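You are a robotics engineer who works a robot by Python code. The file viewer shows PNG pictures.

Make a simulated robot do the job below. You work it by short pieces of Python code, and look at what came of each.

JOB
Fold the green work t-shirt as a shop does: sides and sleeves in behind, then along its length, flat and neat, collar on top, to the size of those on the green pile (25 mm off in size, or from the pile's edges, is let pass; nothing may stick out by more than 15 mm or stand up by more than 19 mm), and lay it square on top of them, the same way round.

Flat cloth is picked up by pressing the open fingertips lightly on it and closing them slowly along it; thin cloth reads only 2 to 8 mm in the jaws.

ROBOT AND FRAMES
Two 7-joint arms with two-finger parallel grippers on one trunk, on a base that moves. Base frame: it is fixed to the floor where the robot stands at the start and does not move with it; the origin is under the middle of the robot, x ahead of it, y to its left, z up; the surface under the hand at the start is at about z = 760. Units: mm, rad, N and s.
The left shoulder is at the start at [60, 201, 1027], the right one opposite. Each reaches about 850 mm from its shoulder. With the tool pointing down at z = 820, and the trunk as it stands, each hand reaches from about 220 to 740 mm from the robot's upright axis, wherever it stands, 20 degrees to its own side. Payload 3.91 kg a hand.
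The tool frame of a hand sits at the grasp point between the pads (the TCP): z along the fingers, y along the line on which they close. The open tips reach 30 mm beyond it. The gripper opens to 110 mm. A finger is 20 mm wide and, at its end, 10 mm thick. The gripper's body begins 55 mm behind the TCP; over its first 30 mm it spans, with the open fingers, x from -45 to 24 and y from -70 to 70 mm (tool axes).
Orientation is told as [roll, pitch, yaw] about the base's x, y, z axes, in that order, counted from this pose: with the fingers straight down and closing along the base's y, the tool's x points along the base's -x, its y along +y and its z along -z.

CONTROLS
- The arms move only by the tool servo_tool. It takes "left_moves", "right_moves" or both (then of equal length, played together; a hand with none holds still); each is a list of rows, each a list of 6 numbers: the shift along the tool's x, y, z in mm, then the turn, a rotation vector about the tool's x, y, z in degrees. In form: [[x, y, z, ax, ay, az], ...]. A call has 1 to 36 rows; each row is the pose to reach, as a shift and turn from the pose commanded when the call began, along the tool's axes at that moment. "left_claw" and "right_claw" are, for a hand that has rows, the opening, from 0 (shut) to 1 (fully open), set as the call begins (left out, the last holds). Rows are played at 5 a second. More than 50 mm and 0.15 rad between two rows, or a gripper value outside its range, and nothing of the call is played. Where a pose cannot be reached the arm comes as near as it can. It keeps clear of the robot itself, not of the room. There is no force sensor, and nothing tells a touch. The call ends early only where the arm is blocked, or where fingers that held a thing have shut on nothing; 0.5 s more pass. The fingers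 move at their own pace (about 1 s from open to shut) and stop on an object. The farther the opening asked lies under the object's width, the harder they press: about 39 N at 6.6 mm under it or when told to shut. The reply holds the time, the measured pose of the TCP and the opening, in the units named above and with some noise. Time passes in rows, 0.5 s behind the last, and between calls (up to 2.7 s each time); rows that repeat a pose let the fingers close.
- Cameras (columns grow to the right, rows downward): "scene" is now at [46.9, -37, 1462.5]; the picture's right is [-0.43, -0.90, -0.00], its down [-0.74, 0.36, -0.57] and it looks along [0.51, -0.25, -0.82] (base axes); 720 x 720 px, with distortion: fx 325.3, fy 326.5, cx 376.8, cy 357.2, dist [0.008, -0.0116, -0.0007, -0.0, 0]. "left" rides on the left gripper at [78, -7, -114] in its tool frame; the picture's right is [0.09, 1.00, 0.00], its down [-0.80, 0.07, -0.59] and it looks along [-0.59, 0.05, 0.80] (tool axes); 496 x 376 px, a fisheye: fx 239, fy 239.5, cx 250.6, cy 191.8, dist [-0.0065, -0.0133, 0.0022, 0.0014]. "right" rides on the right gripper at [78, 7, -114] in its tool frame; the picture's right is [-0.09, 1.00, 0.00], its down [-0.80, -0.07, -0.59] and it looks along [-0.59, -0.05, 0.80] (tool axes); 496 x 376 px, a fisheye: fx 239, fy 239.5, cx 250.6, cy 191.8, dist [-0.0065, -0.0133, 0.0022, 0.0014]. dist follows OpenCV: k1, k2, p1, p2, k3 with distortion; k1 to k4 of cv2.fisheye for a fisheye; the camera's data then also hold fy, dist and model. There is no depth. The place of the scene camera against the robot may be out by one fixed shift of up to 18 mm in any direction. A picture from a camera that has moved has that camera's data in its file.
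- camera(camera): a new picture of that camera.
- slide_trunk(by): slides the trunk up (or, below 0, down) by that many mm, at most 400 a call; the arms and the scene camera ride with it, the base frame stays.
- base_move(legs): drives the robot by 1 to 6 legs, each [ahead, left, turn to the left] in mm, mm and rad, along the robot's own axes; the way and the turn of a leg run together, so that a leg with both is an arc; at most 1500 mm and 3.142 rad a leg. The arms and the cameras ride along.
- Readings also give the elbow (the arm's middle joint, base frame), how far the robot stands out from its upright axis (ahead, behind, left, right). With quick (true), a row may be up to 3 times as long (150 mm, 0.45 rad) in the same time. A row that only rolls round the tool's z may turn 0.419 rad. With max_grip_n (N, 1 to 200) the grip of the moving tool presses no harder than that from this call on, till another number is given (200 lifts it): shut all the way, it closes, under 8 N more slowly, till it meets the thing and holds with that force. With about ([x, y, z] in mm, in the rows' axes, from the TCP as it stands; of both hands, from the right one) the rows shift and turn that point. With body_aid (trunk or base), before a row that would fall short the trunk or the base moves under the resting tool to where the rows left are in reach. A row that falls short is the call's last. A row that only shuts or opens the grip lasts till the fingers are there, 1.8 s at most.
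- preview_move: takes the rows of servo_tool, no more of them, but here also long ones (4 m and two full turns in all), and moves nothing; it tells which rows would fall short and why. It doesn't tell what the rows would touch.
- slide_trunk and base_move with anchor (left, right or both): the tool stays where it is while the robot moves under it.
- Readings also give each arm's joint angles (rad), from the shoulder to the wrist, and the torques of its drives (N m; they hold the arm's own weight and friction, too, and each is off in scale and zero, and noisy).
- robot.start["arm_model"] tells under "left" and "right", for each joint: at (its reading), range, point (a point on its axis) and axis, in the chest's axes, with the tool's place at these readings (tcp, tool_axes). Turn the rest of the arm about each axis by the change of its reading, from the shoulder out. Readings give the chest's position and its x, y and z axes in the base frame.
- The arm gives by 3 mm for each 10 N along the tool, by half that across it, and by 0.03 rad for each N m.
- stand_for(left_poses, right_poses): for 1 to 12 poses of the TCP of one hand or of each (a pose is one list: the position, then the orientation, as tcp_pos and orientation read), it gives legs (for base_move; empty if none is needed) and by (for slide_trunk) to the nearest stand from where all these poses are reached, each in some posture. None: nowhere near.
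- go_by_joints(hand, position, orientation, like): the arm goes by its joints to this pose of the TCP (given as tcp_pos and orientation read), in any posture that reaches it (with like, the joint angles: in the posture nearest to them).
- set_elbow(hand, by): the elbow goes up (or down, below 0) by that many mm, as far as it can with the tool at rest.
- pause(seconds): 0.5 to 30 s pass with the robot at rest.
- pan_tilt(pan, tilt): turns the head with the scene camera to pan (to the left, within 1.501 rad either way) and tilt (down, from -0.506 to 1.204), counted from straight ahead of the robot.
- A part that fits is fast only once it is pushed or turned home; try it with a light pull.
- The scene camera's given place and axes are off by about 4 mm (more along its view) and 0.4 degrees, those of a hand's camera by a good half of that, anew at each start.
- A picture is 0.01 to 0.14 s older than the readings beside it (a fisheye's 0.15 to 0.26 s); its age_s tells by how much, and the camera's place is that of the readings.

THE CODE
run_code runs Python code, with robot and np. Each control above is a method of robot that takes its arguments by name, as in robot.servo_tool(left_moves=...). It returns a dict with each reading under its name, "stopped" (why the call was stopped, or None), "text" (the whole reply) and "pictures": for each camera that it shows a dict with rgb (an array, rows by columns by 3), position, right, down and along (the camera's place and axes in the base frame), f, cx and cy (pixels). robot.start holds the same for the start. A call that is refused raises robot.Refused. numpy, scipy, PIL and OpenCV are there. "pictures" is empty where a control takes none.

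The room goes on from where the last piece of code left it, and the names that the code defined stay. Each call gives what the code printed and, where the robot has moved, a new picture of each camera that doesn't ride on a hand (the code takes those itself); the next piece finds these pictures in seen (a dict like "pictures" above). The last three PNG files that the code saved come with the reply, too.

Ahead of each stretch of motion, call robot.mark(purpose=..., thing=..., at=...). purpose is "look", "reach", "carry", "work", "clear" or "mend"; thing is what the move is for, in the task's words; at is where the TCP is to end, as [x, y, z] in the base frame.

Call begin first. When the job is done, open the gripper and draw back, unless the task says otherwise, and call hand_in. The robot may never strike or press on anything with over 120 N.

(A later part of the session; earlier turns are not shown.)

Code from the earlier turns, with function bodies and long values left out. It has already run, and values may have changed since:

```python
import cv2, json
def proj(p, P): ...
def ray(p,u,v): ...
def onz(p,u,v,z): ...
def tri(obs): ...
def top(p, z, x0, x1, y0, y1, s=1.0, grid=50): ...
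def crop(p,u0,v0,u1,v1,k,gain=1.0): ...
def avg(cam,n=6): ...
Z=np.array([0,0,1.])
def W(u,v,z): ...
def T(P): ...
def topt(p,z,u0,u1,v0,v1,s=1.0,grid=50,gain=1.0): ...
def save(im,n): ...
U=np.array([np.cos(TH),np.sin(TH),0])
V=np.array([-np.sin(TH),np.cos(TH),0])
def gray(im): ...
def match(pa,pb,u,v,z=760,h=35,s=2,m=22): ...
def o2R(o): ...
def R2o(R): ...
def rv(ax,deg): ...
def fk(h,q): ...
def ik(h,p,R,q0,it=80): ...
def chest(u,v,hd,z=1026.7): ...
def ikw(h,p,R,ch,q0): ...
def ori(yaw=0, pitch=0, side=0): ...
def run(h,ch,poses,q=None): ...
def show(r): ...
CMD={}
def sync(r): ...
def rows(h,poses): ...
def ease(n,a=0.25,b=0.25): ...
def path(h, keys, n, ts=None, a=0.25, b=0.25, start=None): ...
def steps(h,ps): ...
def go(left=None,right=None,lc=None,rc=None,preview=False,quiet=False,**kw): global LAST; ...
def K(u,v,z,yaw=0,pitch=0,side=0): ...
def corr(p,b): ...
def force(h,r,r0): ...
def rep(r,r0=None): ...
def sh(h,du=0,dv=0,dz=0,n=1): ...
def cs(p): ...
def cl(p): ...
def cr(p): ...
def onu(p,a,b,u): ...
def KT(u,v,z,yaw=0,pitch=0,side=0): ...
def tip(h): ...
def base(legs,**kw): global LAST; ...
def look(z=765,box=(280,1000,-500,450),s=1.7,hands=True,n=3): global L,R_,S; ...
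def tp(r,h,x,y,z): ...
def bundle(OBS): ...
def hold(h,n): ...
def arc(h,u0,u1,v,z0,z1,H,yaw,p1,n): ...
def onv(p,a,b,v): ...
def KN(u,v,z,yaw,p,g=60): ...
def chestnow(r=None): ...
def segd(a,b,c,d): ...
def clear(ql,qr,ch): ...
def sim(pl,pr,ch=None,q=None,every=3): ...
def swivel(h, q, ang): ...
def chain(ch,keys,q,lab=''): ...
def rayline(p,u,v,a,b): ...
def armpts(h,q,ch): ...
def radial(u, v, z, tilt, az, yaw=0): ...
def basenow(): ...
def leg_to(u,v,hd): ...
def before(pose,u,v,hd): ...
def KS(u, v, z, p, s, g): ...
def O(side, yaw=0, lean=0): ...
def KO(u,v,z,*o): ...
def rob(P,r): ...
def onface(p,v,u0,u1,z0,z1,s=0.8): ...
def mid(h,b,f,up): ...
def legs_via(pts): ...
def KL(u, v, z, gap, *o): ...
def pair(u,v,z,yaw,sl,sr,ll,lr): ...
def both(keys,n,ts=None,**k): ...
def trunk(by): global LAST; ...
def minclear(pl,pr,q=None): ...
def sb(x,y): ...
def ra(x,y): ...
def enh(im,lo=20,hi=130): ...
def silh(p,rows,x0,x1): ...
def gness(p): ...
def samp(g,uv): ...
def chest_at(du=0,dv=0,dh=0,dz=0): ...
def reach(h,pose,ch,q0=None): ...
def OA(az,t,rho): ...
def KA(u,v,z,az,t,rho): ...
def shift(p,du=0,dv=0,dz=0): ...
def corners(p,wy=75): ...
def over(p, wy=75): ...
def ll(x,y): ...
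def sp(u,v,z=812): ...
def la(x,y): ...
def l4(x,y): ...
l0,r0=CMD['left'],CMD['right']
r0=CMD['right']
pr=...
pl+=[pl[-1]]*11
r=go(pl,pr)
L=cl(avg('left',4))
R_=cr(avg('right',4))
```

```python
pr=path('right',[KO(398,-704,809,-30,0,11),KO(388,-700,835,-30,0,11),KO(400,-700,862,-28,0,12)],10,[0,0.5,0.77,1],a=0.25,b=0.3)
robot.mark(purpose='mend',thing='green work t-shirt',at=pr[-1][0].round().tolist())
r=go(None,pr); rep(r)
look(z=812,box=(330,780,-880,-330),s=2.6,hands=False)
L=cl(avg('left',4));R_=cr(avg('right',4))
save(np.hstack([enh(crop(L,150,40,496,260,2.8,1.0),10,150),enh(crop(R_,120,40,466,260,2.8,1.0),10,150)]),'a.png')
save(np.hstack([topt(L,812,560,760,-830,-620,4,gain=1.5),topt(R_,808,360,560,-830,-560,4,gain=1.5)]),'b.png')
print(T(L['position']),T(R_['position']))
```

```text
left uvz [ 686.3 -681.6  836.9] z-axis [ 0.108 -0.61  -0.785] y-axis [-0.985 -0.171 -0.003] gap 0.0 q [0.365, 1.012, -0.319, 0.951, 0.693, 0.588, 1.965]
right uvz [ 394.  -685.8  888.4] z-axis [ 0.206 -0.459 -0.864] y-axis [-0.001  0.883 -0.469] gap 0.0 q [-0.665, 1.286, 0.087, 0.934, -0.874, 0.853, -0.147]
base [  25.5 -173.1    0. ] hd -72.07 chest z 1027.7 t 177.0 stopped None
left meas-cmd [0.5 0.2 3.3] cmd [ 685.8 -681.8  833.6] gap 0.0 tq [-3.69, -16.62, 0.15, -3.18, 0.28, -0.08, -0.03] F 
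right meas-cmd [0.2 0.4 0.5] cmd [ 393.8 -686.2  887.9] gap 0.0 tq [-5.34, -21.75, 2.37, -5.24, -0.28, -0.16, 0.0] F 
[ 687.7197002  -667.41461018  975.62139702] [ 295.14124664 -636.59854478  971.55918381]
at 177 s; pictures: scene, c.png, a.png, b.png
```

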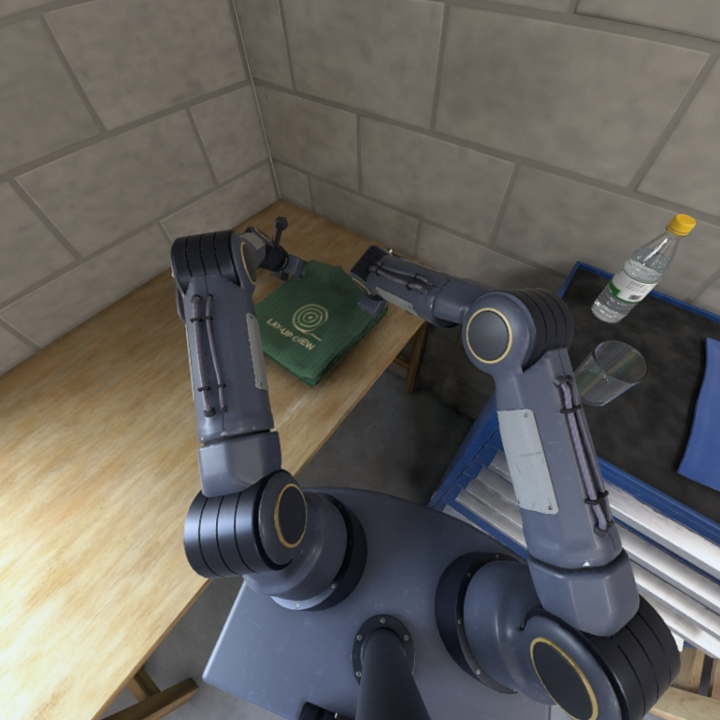

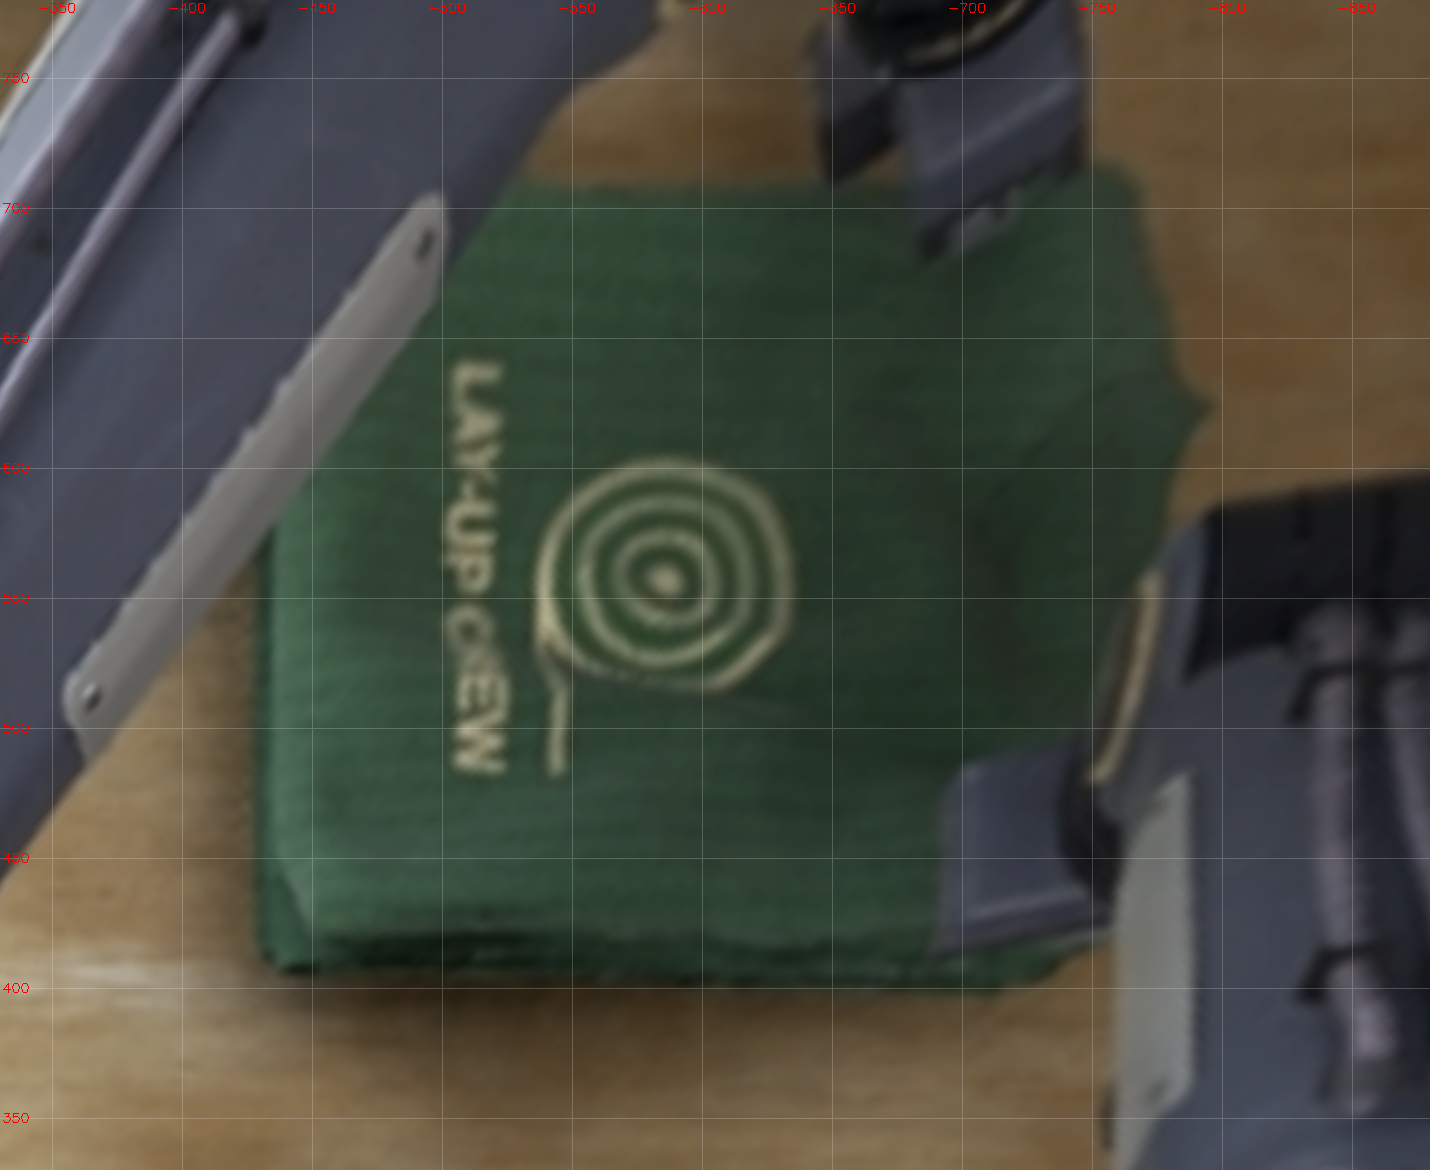

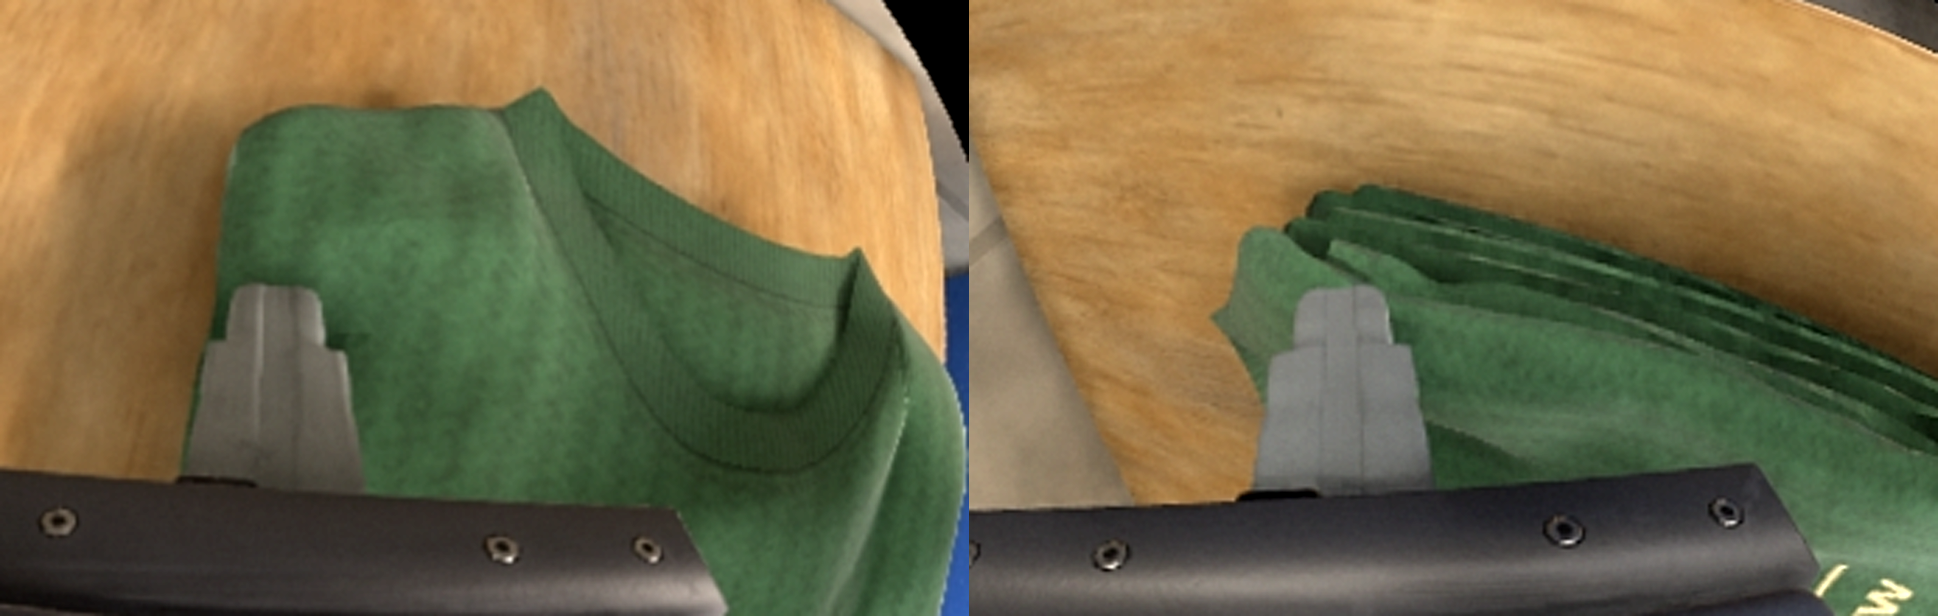

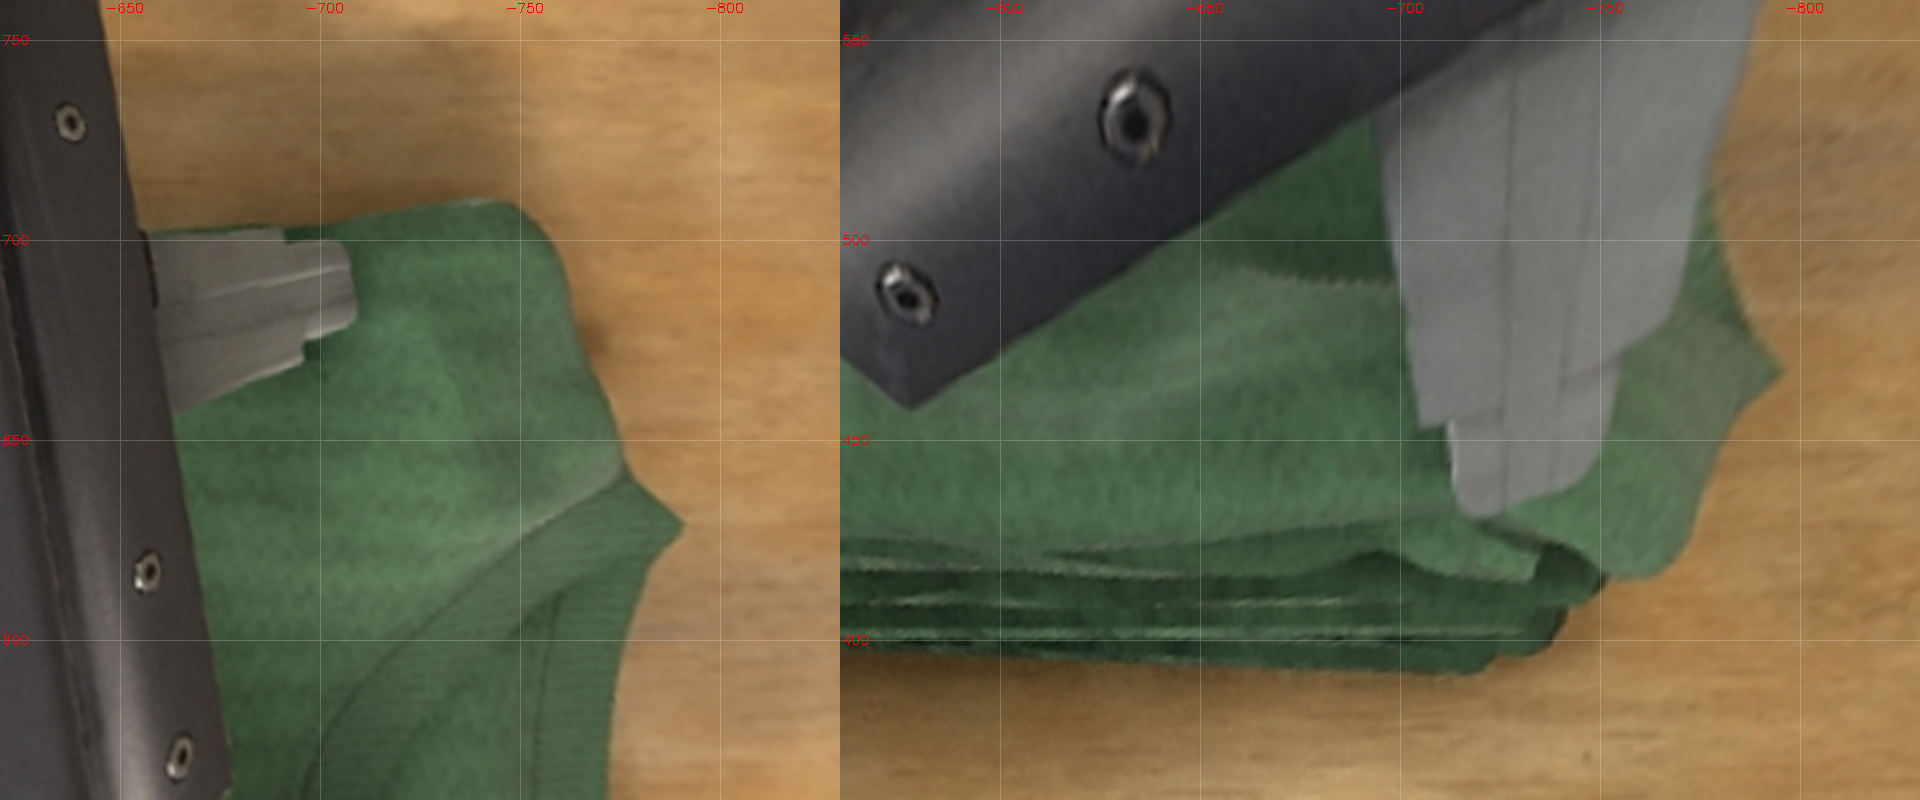

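```python
pr=path('right',[KA(385,-640,885,-52,50,-45),KA(372,-560,872,-33,76,0)],16,[0,0.5,1],a=0.2,b=0.25)
l0=CMD['left']
pl=path('left',[shift(l0,0,3,28),KA(688,-635,862,-80,38,-180)],10,[0,0.4,1],a=0.3,b=0.3); pl+=[pl[-1]]*6
print(steps('right',pr),[over(p) for p in pr[::3]]); q=sim(pl,pr,every=4)
for s_ in armpts('right',q[1],chestnow()): print(T(s_[0]).round(),T(s_[1]).round(),s_[2])
go(pl,pr,preview=True)
```

```text
(np.float64(14.195294749263702), 0.13273591873912186) [(904, 896), (914, 896), (923, 889), (None, 873), (None, 829), (None, 811)]
3 [ 686. -679.  859.] [ 385. -663.  899.] err 0 0 clear 167 (0, 1) [ 0.34  0.98 -0.35  0.96  0.67  0.62  2.01] [-0.74  1.17 -0.04  1.21 -0.98  0.6   0.17]
7 [ 685. -632.  883.] [ 370. -620.  904.] err 0 0 clear 117 (0, 1) [ 0.37  0.82 -0.32  1.15  0.69  0.6   1.91] [-1.29  1.27 -0.79  1.56 -1.29 -0.04  1.2 ]
11 [ 685. -617.  886.] [ 355. -571.  892.] err 0 0 clear 7 (0, 0) [ 0.39  0.78 -0.31  1.2   0.69  0.59  1.87] [-1.61  1.69 -1.17  1.85 -0.27 -0.72  1.16]
15 [ 685. -617.  886.] [ 348. -544.  879.] err 0 0 clear -14 (0, 0) [ 0.39  0.78 -0.31  1.2   0.69  0.59  1.87] [-1.68  1.81 -1.09  1.93  0.1  -0.88  1.19]
[-146. -294. 1028.] [ 160. -155. 1065.] 50
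[ 160. -155. 1065.] [ 181. -436.  929.] 42
[ 181. -436.  929.] [ 258. -486.  906.] 40
[ 259. -534.  910.] [ 302. -467.  910.] 38
[ 230. -468.  834.] [ 217. -460.  877.] 26
left 16 max step [17.361  0.   ]
right 16 max step [14.195  0.133]
every row is in reach
at 177 s; pictures: scene
```

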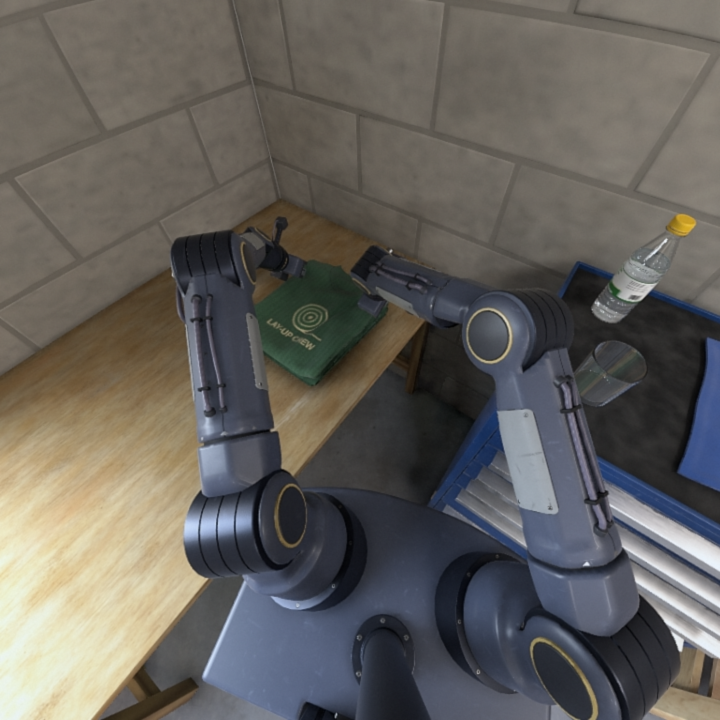

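```python
for keys,ts in (([KA(385,-630,885,-30,32,-25),KA(385,-590,880,-24,52,-5),KA(385,-570,862,-24,72,0)],[0,0.45,0.75,1]),
             ([KA(385,-650,885,-30,32,-25),KA(380,-630,880,-28,52,-5),KA(380,-620,862,-28,72,0)],[0,0.45,0.75,1]),
             ([KA(385,-650,885,-20,32,-15),KA(380,-630,880,-18,52,0),KA(380,-620,862,-18,72,0)],[0,0.45,0.75,1])):
    pr=path('right',keys,18,ts,a=0.2,b=0.25); pl_=pl+[pl[-1]]*2
    print(steps('right',pr)); q=sim(pl_,pr,every=3)
    print([T(s_[1]).round().tolist() for s_ in armpts('right',q[1],chestnow())[:2]])
```

```text
(np.float64(11.625591179613734), 0.1065007653382769)
2 [ 686. -681.  850.] [ 388. -673.  896.] err 0 0 clear 168 (1, 1) [ 0.34  0.99 -0.34  0.95  0.68  0.61  2.  ] [-0.64  1.22  0.11  1.03 -0.85  0.79 -0.11]
5 [ 686. -665.  873.] [ 378. -643.  908.] err 0 0 clear 196 (0, 1) [ 0.34  0.92 -0.35  1.02  0.67  0.62  1.98] [-0.6   1.1   0.15  1.23 -0.81  0.64 -0.02]
8 [ 685. -621.  885.] [ 369. -613.  910.] err 0 0 clear 221 (3, 3) [ 0.38  0.79 -0.31  1.19  0.69  0.59  1.88] [-0.6   1.01  0.12  1.45 -0.81  0.36  0.17]
11 [ 685. -617.  886.] [ 364. -582.  900.] err 0 0 clear 200 (0, 1) [ 0.39  0.78 -0.31  1.2   0.69  0.59  1.87] [-0.99  1.04 -0.44  1.71 -0.69 -0.28  0.57]
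14 [ 685. -617.  886.] [ 360. -564.  881.] err 0 0 clear 154 (0, 1) [ 0.39  0.78 -0.31  1.2   0.69  0.59  1.87] [-1.15  1.24 -0.63  1.85 -0.26 -0.8   0.47]
17 [ 685. -617.  886.] [ 359. -558.  871.] err 0 0 clear 140 (0, 1) [ 0.39  0.78 -0.31  1.2   0.69  0.59  1.87] [-1.16  1.32 -0.62  1.87 -0.14 -0.96  0.44]
[[135.0, -340.0, 1210.0], [181.0, -479.0, 935.0]]
(np.float64(9.360632200554768), 0.11345679243930529)
2 [ 686. -681.  850.] [ 389. -677.  896.] err 0 0 clear 170 (1, 1) [ 0.34  0.99 -0.34  0.95  0.68  0.61  2.  ] [-0.64  1.23  0.11  1.02 -0.85  0.79 -0.12]
5 [ 686. -665.  873.] [ 378. -655.  908.] err 0 0 clear 203 (1, 3) [ 0.34  0.92 -0.35  1.02  0.67  0.62  1.98] [-0.58  1.12  0.17  1.19 -0.8   0.65 -0.05]
8 [ 685. -621.  885.] [ 368. -636.  910.] err 0 0 clear 220 (3, 3) [ 0.38  0.79 -0.31  1.19  0.69  0.59  1.88] [-0.55  1.03  0.14  1.39 -0.79  0.39  0.11]
11 [ 685. -617.  886.] [ 360. -620.  900.] err 0 0 clear 222 (0, 1) [ 0.39  0.78 -0.31  1.2   0.69  0.59  1.87] [-0.91  1.05 -0.42  1.64 -0.68 -0.23  0.56]
14 [ 685. -617.  886.] [ 356. -610.  881.] err 0 0 clear 174 (0, 1) [ 0.39  0.78 -0.31  1.2   0.69  0.59  1.87] [-1.07  1.25 -0.64  1.78 -0.27 -0.75  0.48]
17 [ 685. -617.  886.] [ 355. -607.  871.] err 0 0 clear 159 (0, 0) [ 0.39  0.78 -0.31  1.2   0.69  0.59  1.87] [-1.07  1.32 -0.63  1.79 -0.16 -0.91  0.45]
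[[133.0, -368.0, 1205.0], [183.0, -515.0, 935.0]]
(np.float64(9.139859200380636), 0.1005969212244077)
2 [ 686. -681.  850.] [ 389. -677.  896.] err 0 0 clear 174 (1, 1) [ 0.34  0.99 -0.34  0.95  0.68  0.61  2.  ] [-0.63  1.23  0.13  1.01 -0.84  0.79 -0.14]
5 [ 686. -665.  873.] [ 377. -657.  908.] err 0 0 clear 207 (1, 3) [ 0.34  0.92 -0.35  1.02  0.67  0.62  1.98] [-0.52  1.12  0.23  1.18 -0.76  0.66 -0.13]
8 [ 685. -621.  885.] [ 367. -639.  910.] err 0 0 clear 227 (3, 3) [ 0.38  0.79 -0.31  1.19  0.69  0.59  1.88] [-0.43  1.04  0.28  1.37 -0.71  0.42 -0.06]
11 [ 685. -617.  886.] [ 358. -624.  900.] err 0 0 clear 246 (3, 3) [ 0.39  0.78 -0.31  1.2   0.69  0.59  1.87] [-0.54  0.99  0.01  1.61 -0.68 -0.11  0.2 ]
14 [ 685. -617.  886.] [ 354. -614.  881.] err 0 0 clear 264 (3, 3) [ 0.39  0.78 -0.31  1.2   0.69  0.59  1.87] [-0.63  1.09 -0.18  1.74 -0.5  -0.65  0.12]
17 [ 685. -617.  886.] [ 353. -611.  871.] err 0 0 clear 270 (3, 3) [ 0.39  0.78 -0.31  1.2   0.69  0.59  1.87] [-0.61  1.15 -0.19  1.76 -0.46 -0.83  0.07]
[[48.0, -496.0, 1218.0], [167.0, -551.0, 935.0]]
at 177 s; pictures: none, as the robot has not moved
```

```python
pr=path('right',[KA(385,-630,885,-30,32,-25),KA(383,-590,880,-25,52,-5),KA(380,-570,860,-25,73,0)],16,[0,0.45,0.75,1],a=0.2,b=0.25)
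print(steps('right',pr),minclear(pl,pr))
robot.mark(purpose='look',thing='green work t-shirt',at=pr[-1][0].round().tolist())
r=go(pl,pr); print(T(np.array(r['right_elbow'])).round())
look(z=812,box=(330,780,-880,-330),s=2.6,hands=False)
L=cl(avg('left',4));R_=cr(avg('right',5))
save(np.flipud(np.fliplr(enh(crop(R_,40,20,460,230,4.5,1.0),10,150))).copy(),'a.png')
save(topt(L,812,400,760,-830,-600,3,gain=1.5),'b.png')
print(T(L['position']),T(R_['position']))
```

```text
(np.float64(13.327678339226232), 0.12154948033870502) (np.float64(127.0), np.float64(0.3))
left uvz [ 684.5 -616.3  885.8] z-axis [ 0.105 -0.606 -0.788] y-axis [-0.985 -0.171  0.   ] gap 0.0 q [0.394, 0.778, -0.304, 1.208, 0.698, 0.588, 1.859]
right uvz [ 353.6 -557.3  869. ] z-axis [ 0.866 -0.404 -0.294] y-axis [ 0.422  0.907 -0.002] gap 0.0 q [-1.185, 1.34, -0.635, 1.89, -0.094, -0.995, 0.452]
base [  25.5 -173.1    0. ] hd -72.07 chest z 1027.6 t 180.6 stopped None
[ 137. -330. 1205.]
[ 686.08981865 -602.66857685 1024.53843209] [ 235.92345063 -497.79887851  829.68996183]
at 181 s; pictures: scene, c.png, a.png, b.png
```

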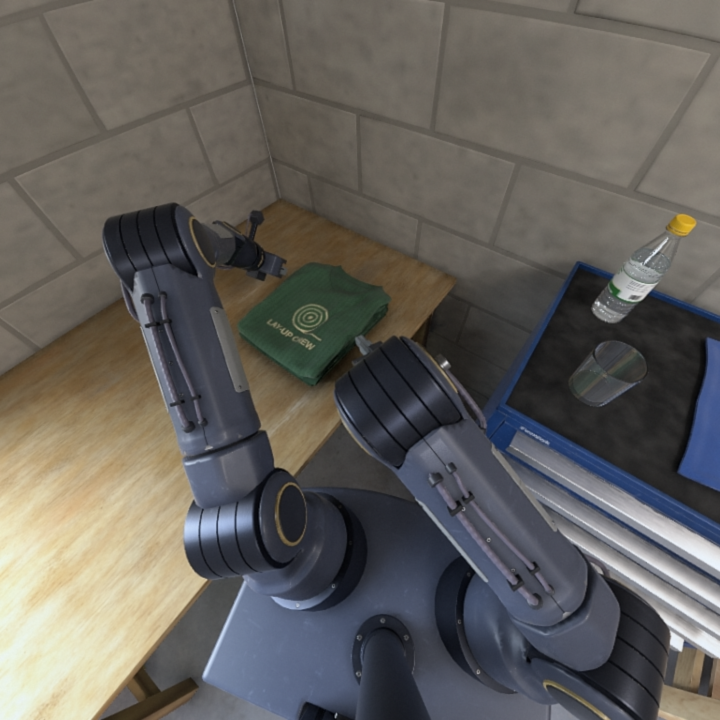

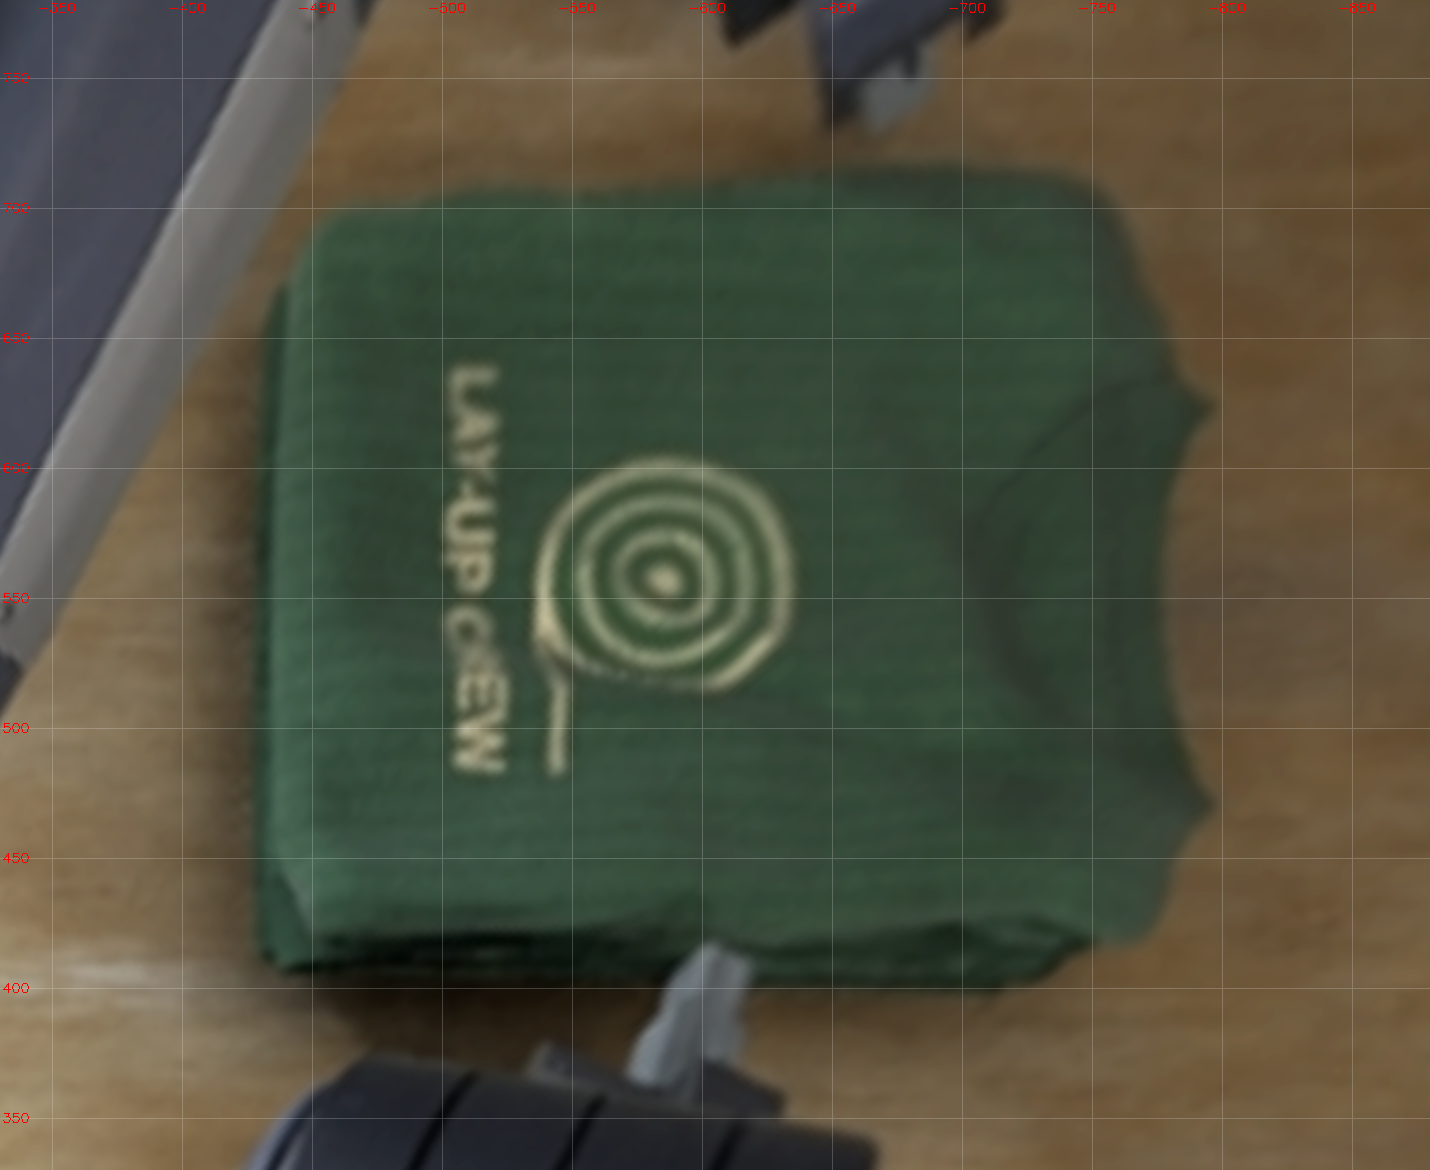

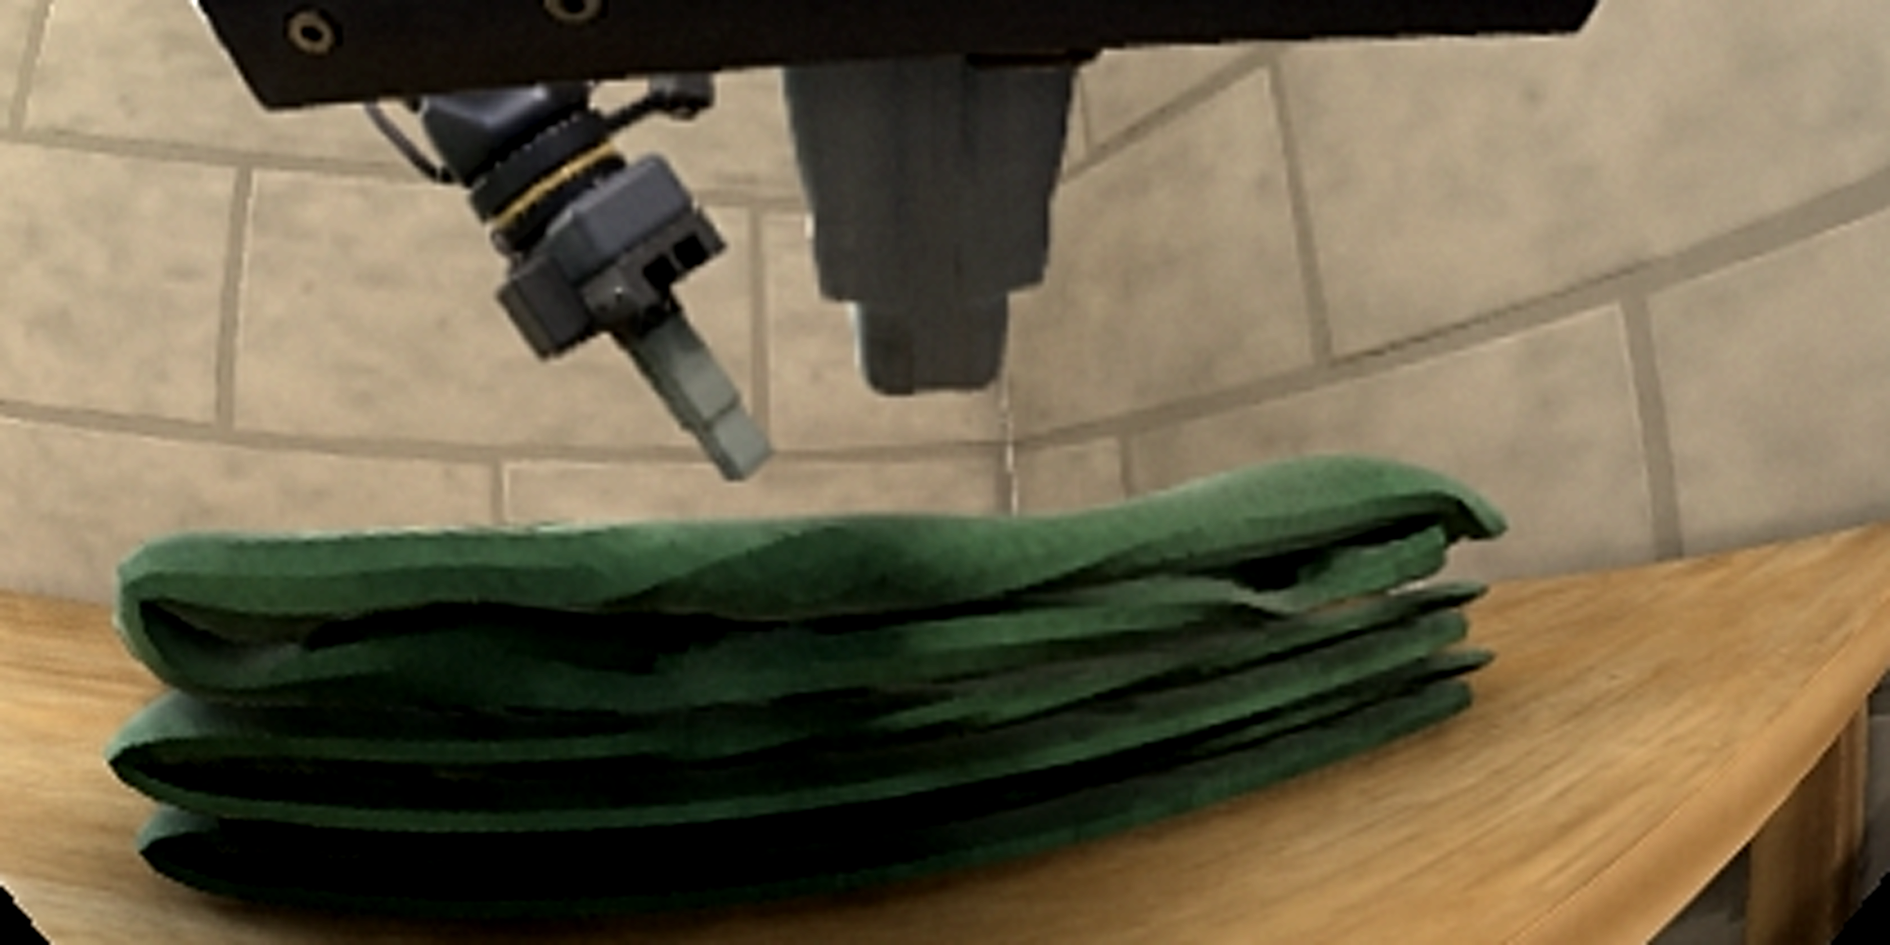

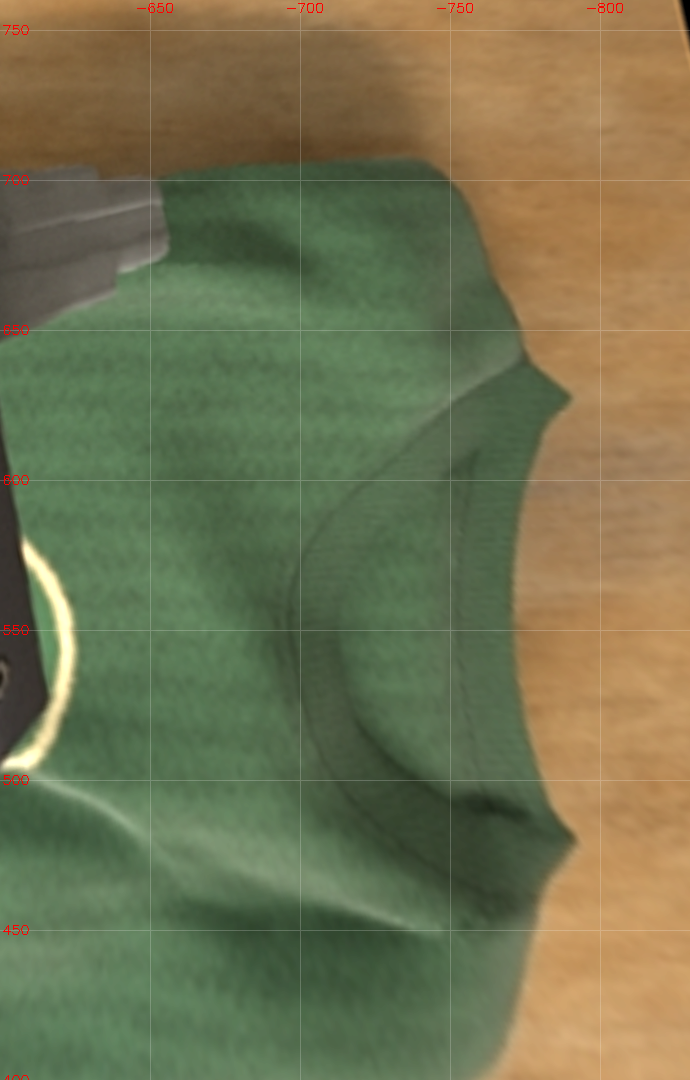

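```python
def sidev(p,u,v0=-820,v1=-400,z0=750,z1=880,s=4.5):
    zs=z1-np.arange(int((z1-z0)*s))/s; vs=v1-np.arange(int((v1-v0)*s))/s
    A,B=np.meshgrid(zs,vs,indexing='ij')
    uv=proj(p,u*U+B[...,None]*V+A[...,None]*Z).astype(np.float32)
    im=cv2.remap(p['rgb'],uv[...,0],uv[...,1],cv2.INTER_CUBIC)
    im=(255*np.clip(im/150.,0,1)**0.7).astype(np.uint8); ov=im.copy()
    for z in range(z0+10,z1,10):
        r=int((z1-z)*s); cv2.line(ov,(0,r),(im.shape[1],r),(255,255,255),1)
    for v in range(-800,v1,50):
        c=int((v1-v)*s); cv2.line(ov,(c,0),(c,im.shape[0]),(255,255,255),1)
    im=cv2.addWeighted(im,0.7,ov,0.3,0)
    for z in range(z0+10,z1,10): cv2.putText(im,str(z),(2,int((z1-z)*s)+4),0,0.45,(255,0,0),1)
    for v in range(-800,v1,50): cv2.putText(im,str(v),(int((v1-v)*s)-18,12),0,0.45,(255,0,0),1)
    return im
def skyline(p,azs=np.arange(20,-56,-4)):
    g=gness(p); c=T(p['position']); out=[]
    for a in azs:
        e=np.radians(np.arange(8,-8,-0.05)); f=np.cos(np.radians(a))*U+np.sin(np.radians(a))*V
        P=p['position']+300*(f[None]+np.tan(e)[:,None]*Z); gg=samp(g,proj(p,P)); i=np.where(gg>0.025)[0]
        if not len(i): continue
        te=np.tan(e[i[0]]); row=[]
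        for u in (425,480,560,690):
            d=(u-c[0])/np.cos(np.radians(a)); v=c[1]+d*np.sin(np.radians(a))
            if -800<v<-425: row.append('(%d,%d) %.0f'%(u,v,c[2]+d*te))
        print(a,' | '.join(row))
skyline(R_)
save(sidev(R_,418),'a.png')
```

```text
16 (425,-443) 824 | (480,-427) 823
12 (425,-457) 829 | (480,-445) 828 | (560,-428) 828
8 (425,-471) 829 | (480,-463) 829 | (560,-452) 829 | (690,-433) 829
4 (425,-484) 831 | (480,-480) 831 | (560,-475) 831 | (690,-466) 832
0 (425,-497) 832 | (480,-497) 832 | (560,-497) 833 | (690,-497) 834
-4 (425,-511) 832 | (480,-514) 833 | (560,-520) 834 | (690,-529) 836
-8 (425,-524) 833 | (480,-532) 834 | (560,-543) 835 | (690,-561) 837
-12 (425,-537) 834 | (480,-549) 835 | (560,-566) 837 | (690,-594) 839
-16 (425,-552) 834 | (480,-567) 835 | (560,-590) 836 | (690,-628) 839
-20 (425,-566) 834 | (480,-586) 835 | (560,-615) 836 | (690,-663) 839
-24 (425,-581) 833 | (480,-606) 835 | (560,-642) 836 | (690,-699) 839
-28 (425,-598) 832 | (480,-627) 833 | (560,-670) 834 | (690,-739) 836
-32 (425,-615) 831 | (480,-650) 831 | (560,-700) 832 | (690,-781) 833
-36 (425,-635) 832 | (480,-675) 833 | (560,-733) 834
-40 (425,-656) 834 | (480,-702) 836 | (560,-769) 838
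-44 (425,-680) 837 | (480,-733) 839
-48 (425,-707) 837 | (480,-768) 839
-52 (425,-739) 830
at 181 s; pictures: a.png
```

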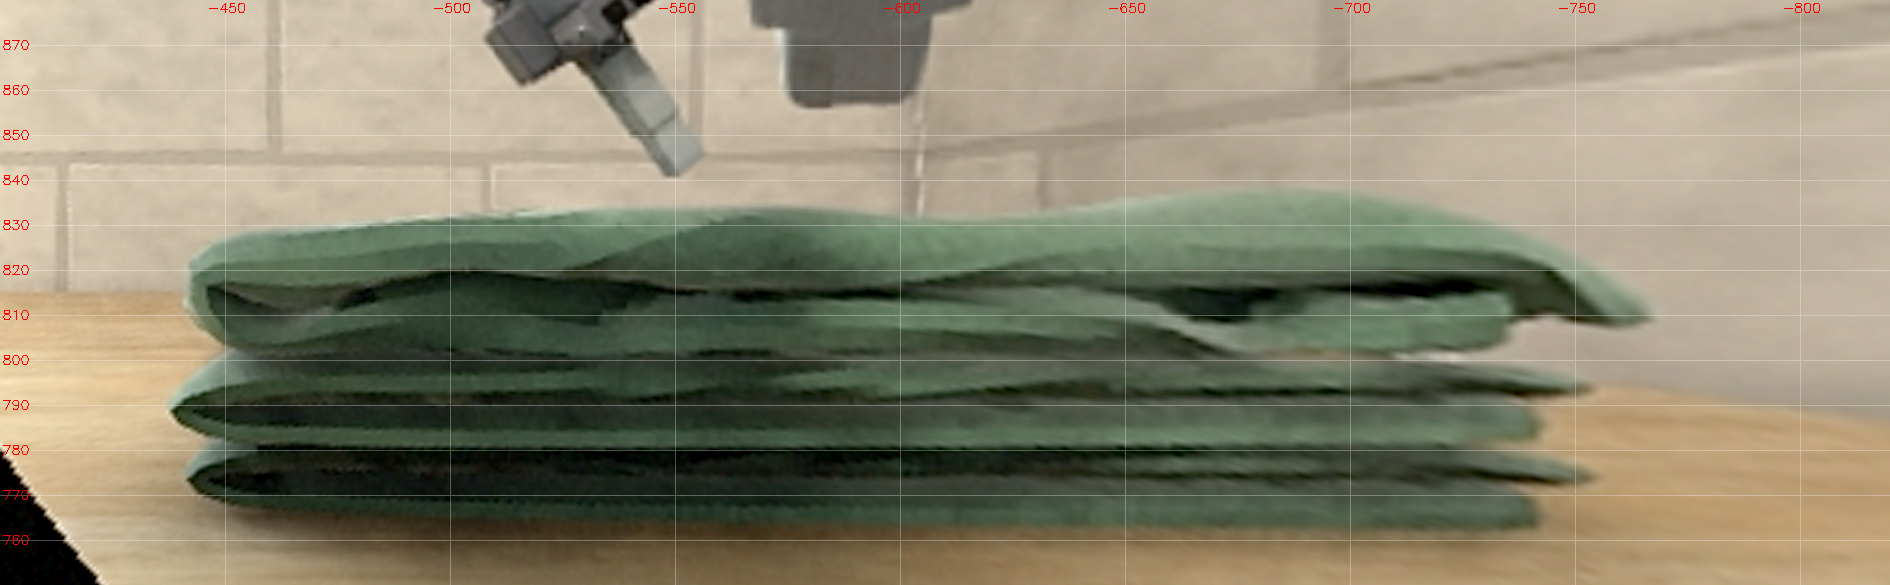

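```python
def pat(h,pts,ori_,start=None,first=None,hov=30,n0=6,nd=3,dwell=2,nm=6):
    # pts: (u,v,z,du) ; hop from press to press
    out=[]; cur=start or CMD[h]
    for i,(u,v,z,du) in enumerate(pts):
        top=KA(u,v,z+hov,*ori_); bot=KA(u+du,v,z,*ori_)
        if i==0: out+=path(h,(first or [])+[top,bot],n0+nd,start=cur,a=0.2,b=0.35)
        else:
            up=shift(cur,0,0,hov*0.85); mid=((up[0]+top[0])/2+6*Z,top[1])
            out+=path(h,[up,mid,shift(top,0,0,-hov*0.15),bot],nm+nd,start=cur,a=0.2,b=0.3)
        out+=[bot]*dwell; cur=bot
    return out
oR=(-5,45,0); oL=(-80,38,-180)
pr=pat('right',[(458,-705,813,-6),(434,-690,812,0)],oR,first=[KA(400,-650,872,-12,55,0)],n0=9,hov=36)
pl=pat('left',[(685,-632,811,0),(681,-565,811,0)],oL,n0=9,hov=32)
print(len(pl),len(pr),steps('left',pl),steps('right',pr),over(pr[-1]),over(pl[-1]))
q=sim(pl,pr,every=3)
print([T(s_[1]).round().tolist() for s_ in armpts('right',q[1],chestnow())[:2]])
```

```text
25 25 (np.float64(22.48789413262939), 3.8209611840424336e-17) (np.float64(31.642632357570715), 0.10387038056804813) (894, 837) (850, 850)
2 [ 683. -615.  875.] [ 360. -603.  884.] err 0 0 clear 191 (0, 1) [ 0.4   0.79 -0.29  1.22  0.71  0.56  1.84] [-1.03  1.22 -0.65  1.75 -0.55 -0.78  0.61]
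5 [ 682. -614.  858.] [ 394. -669.  887.] err 0 0 clear 222 (3, 3) [ 0.43  0.82 -0.26  1.23  0.73  0.53  1.8 ] [-0.79  1.22 -0.55  1.31 -1.48 -0.57  1.28]
8 [ 682. -614.  841.] [ 436. -703.  864.] err 0 0 clear 189 (3, 3) [ 0.45  0.85 -0.24  1.22  0.75  0.51  1.77] [-0.74  1.45 -0.68  0.86 -1.83 -0.75  1.76]
11 [ 682. -614.  835.] [ 431. -703.  834.] err 0 0 clear 193 (3, 3) [ 0.46  0.86 -0.23  1.22  0.75  0.5   1.76] [-0.71  1.48 -0.65  0.88 -1.8  -0.71  1.68]
14 [ 682. -614.  841.] [ 431. -703.  839.] err 0 0 clear 193 (3, 3) [ 0.45  0.85 -0.24  1.22  0.75  0.51  1.77] [-0.72  1.47 -0.65  0.88 -1.8  -0.71  1.69]
17 [ 680. -586.  870.] [ 424. -698.  872.] err 0 0 clear 206 (3, 3) [ 0.46  0.74 -0.25  1.32  0.74  0.53  1.75] [-0.76  1.4  -0.67  0.95 -1.82 -0.74  1.7 ]
20 [ 678. -547.  851.] [ 413. -688.  845.] err 0 0 clear 228 (3, 3) [ 0.57  0.7  -0.17  1.43  0.8   0.48  1.59] [-0.75  1.39 -0.62  1.04 -1.76 -0.68  1.58]
23 [ 678. -547.  835.] [ 413. -688.  833.] err 0 0 clear 228 (3, 3) [ 0.6   0.73 -0.14  1.43  0.82  0.45  1.55] [-0.73  1.41 -0.6   1.03 -1.74 -0.67  1.55]
24 [ 678. -547.  835.] [ 413. -688.  833.] err 0 0 clear 228 (3, 3) [ 0.6   0.73 -0.14  1.43  0.82  0.45  1.55] [-0.73  1.41 -0.6   1.03 -1.74 -0.67  1.55]
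[[115.0, -468.0, 1154.0], [269.0, -675.0, 978.0]]
at 181 s; pictures: none, as the robot has not moved
```

```python
robot.mark(purpose='work',thing='green work t-shirt',at=pr[-1][0].round().tolist())
r=go(pl,pr,None,0.38); rep(r)
R_=cr(avg('right',3))
save(np.flipud(np.fliplr(enh(crop(R_,40,0,460,230,4,1.0),10,150))).copy(),'a.png')
```

```text
left uvz [ 678.3 -546.3  836.7] z-axis [ 0.107 -0.611 -0.784] y-axis [-0.985 -0.17  -0.002] gap 0.0 q [0.607, 0.724, -0.136, 1.429, 0.833, 0.461, 1.531]
right uvz [ 412.8 -687.9  836.1] z-axis [ 0.708 -0.068 -0.703] y-axis [ 0.091  0.996 -0.005] gap 41.9 q [-0.764, 1.419, -0.656, 1.047, -1.682, -0.686, 1.538]
base [  25.5 -173.1    0. ] hd -72.07 chest z 1027.2 t 185.7 stopped None
left meas-cmd [0.5 0.5 2.1] cmd [ 677.8 -546.8  834.6] gap 0.0 tq [-1.15, -14.92, 1.02, -3.16, 0.2, 0.06, 0.0] F 
right meas-cmd [-0.1  0.2  2.9] cmd [ 412.9 -688.2  833.2] gap 41.9 tq [-4.13, -18.15, -1.2, -3.97, 0.16, 0.21, 0.02] F
at 186 s; pictures: scene, a.png
```

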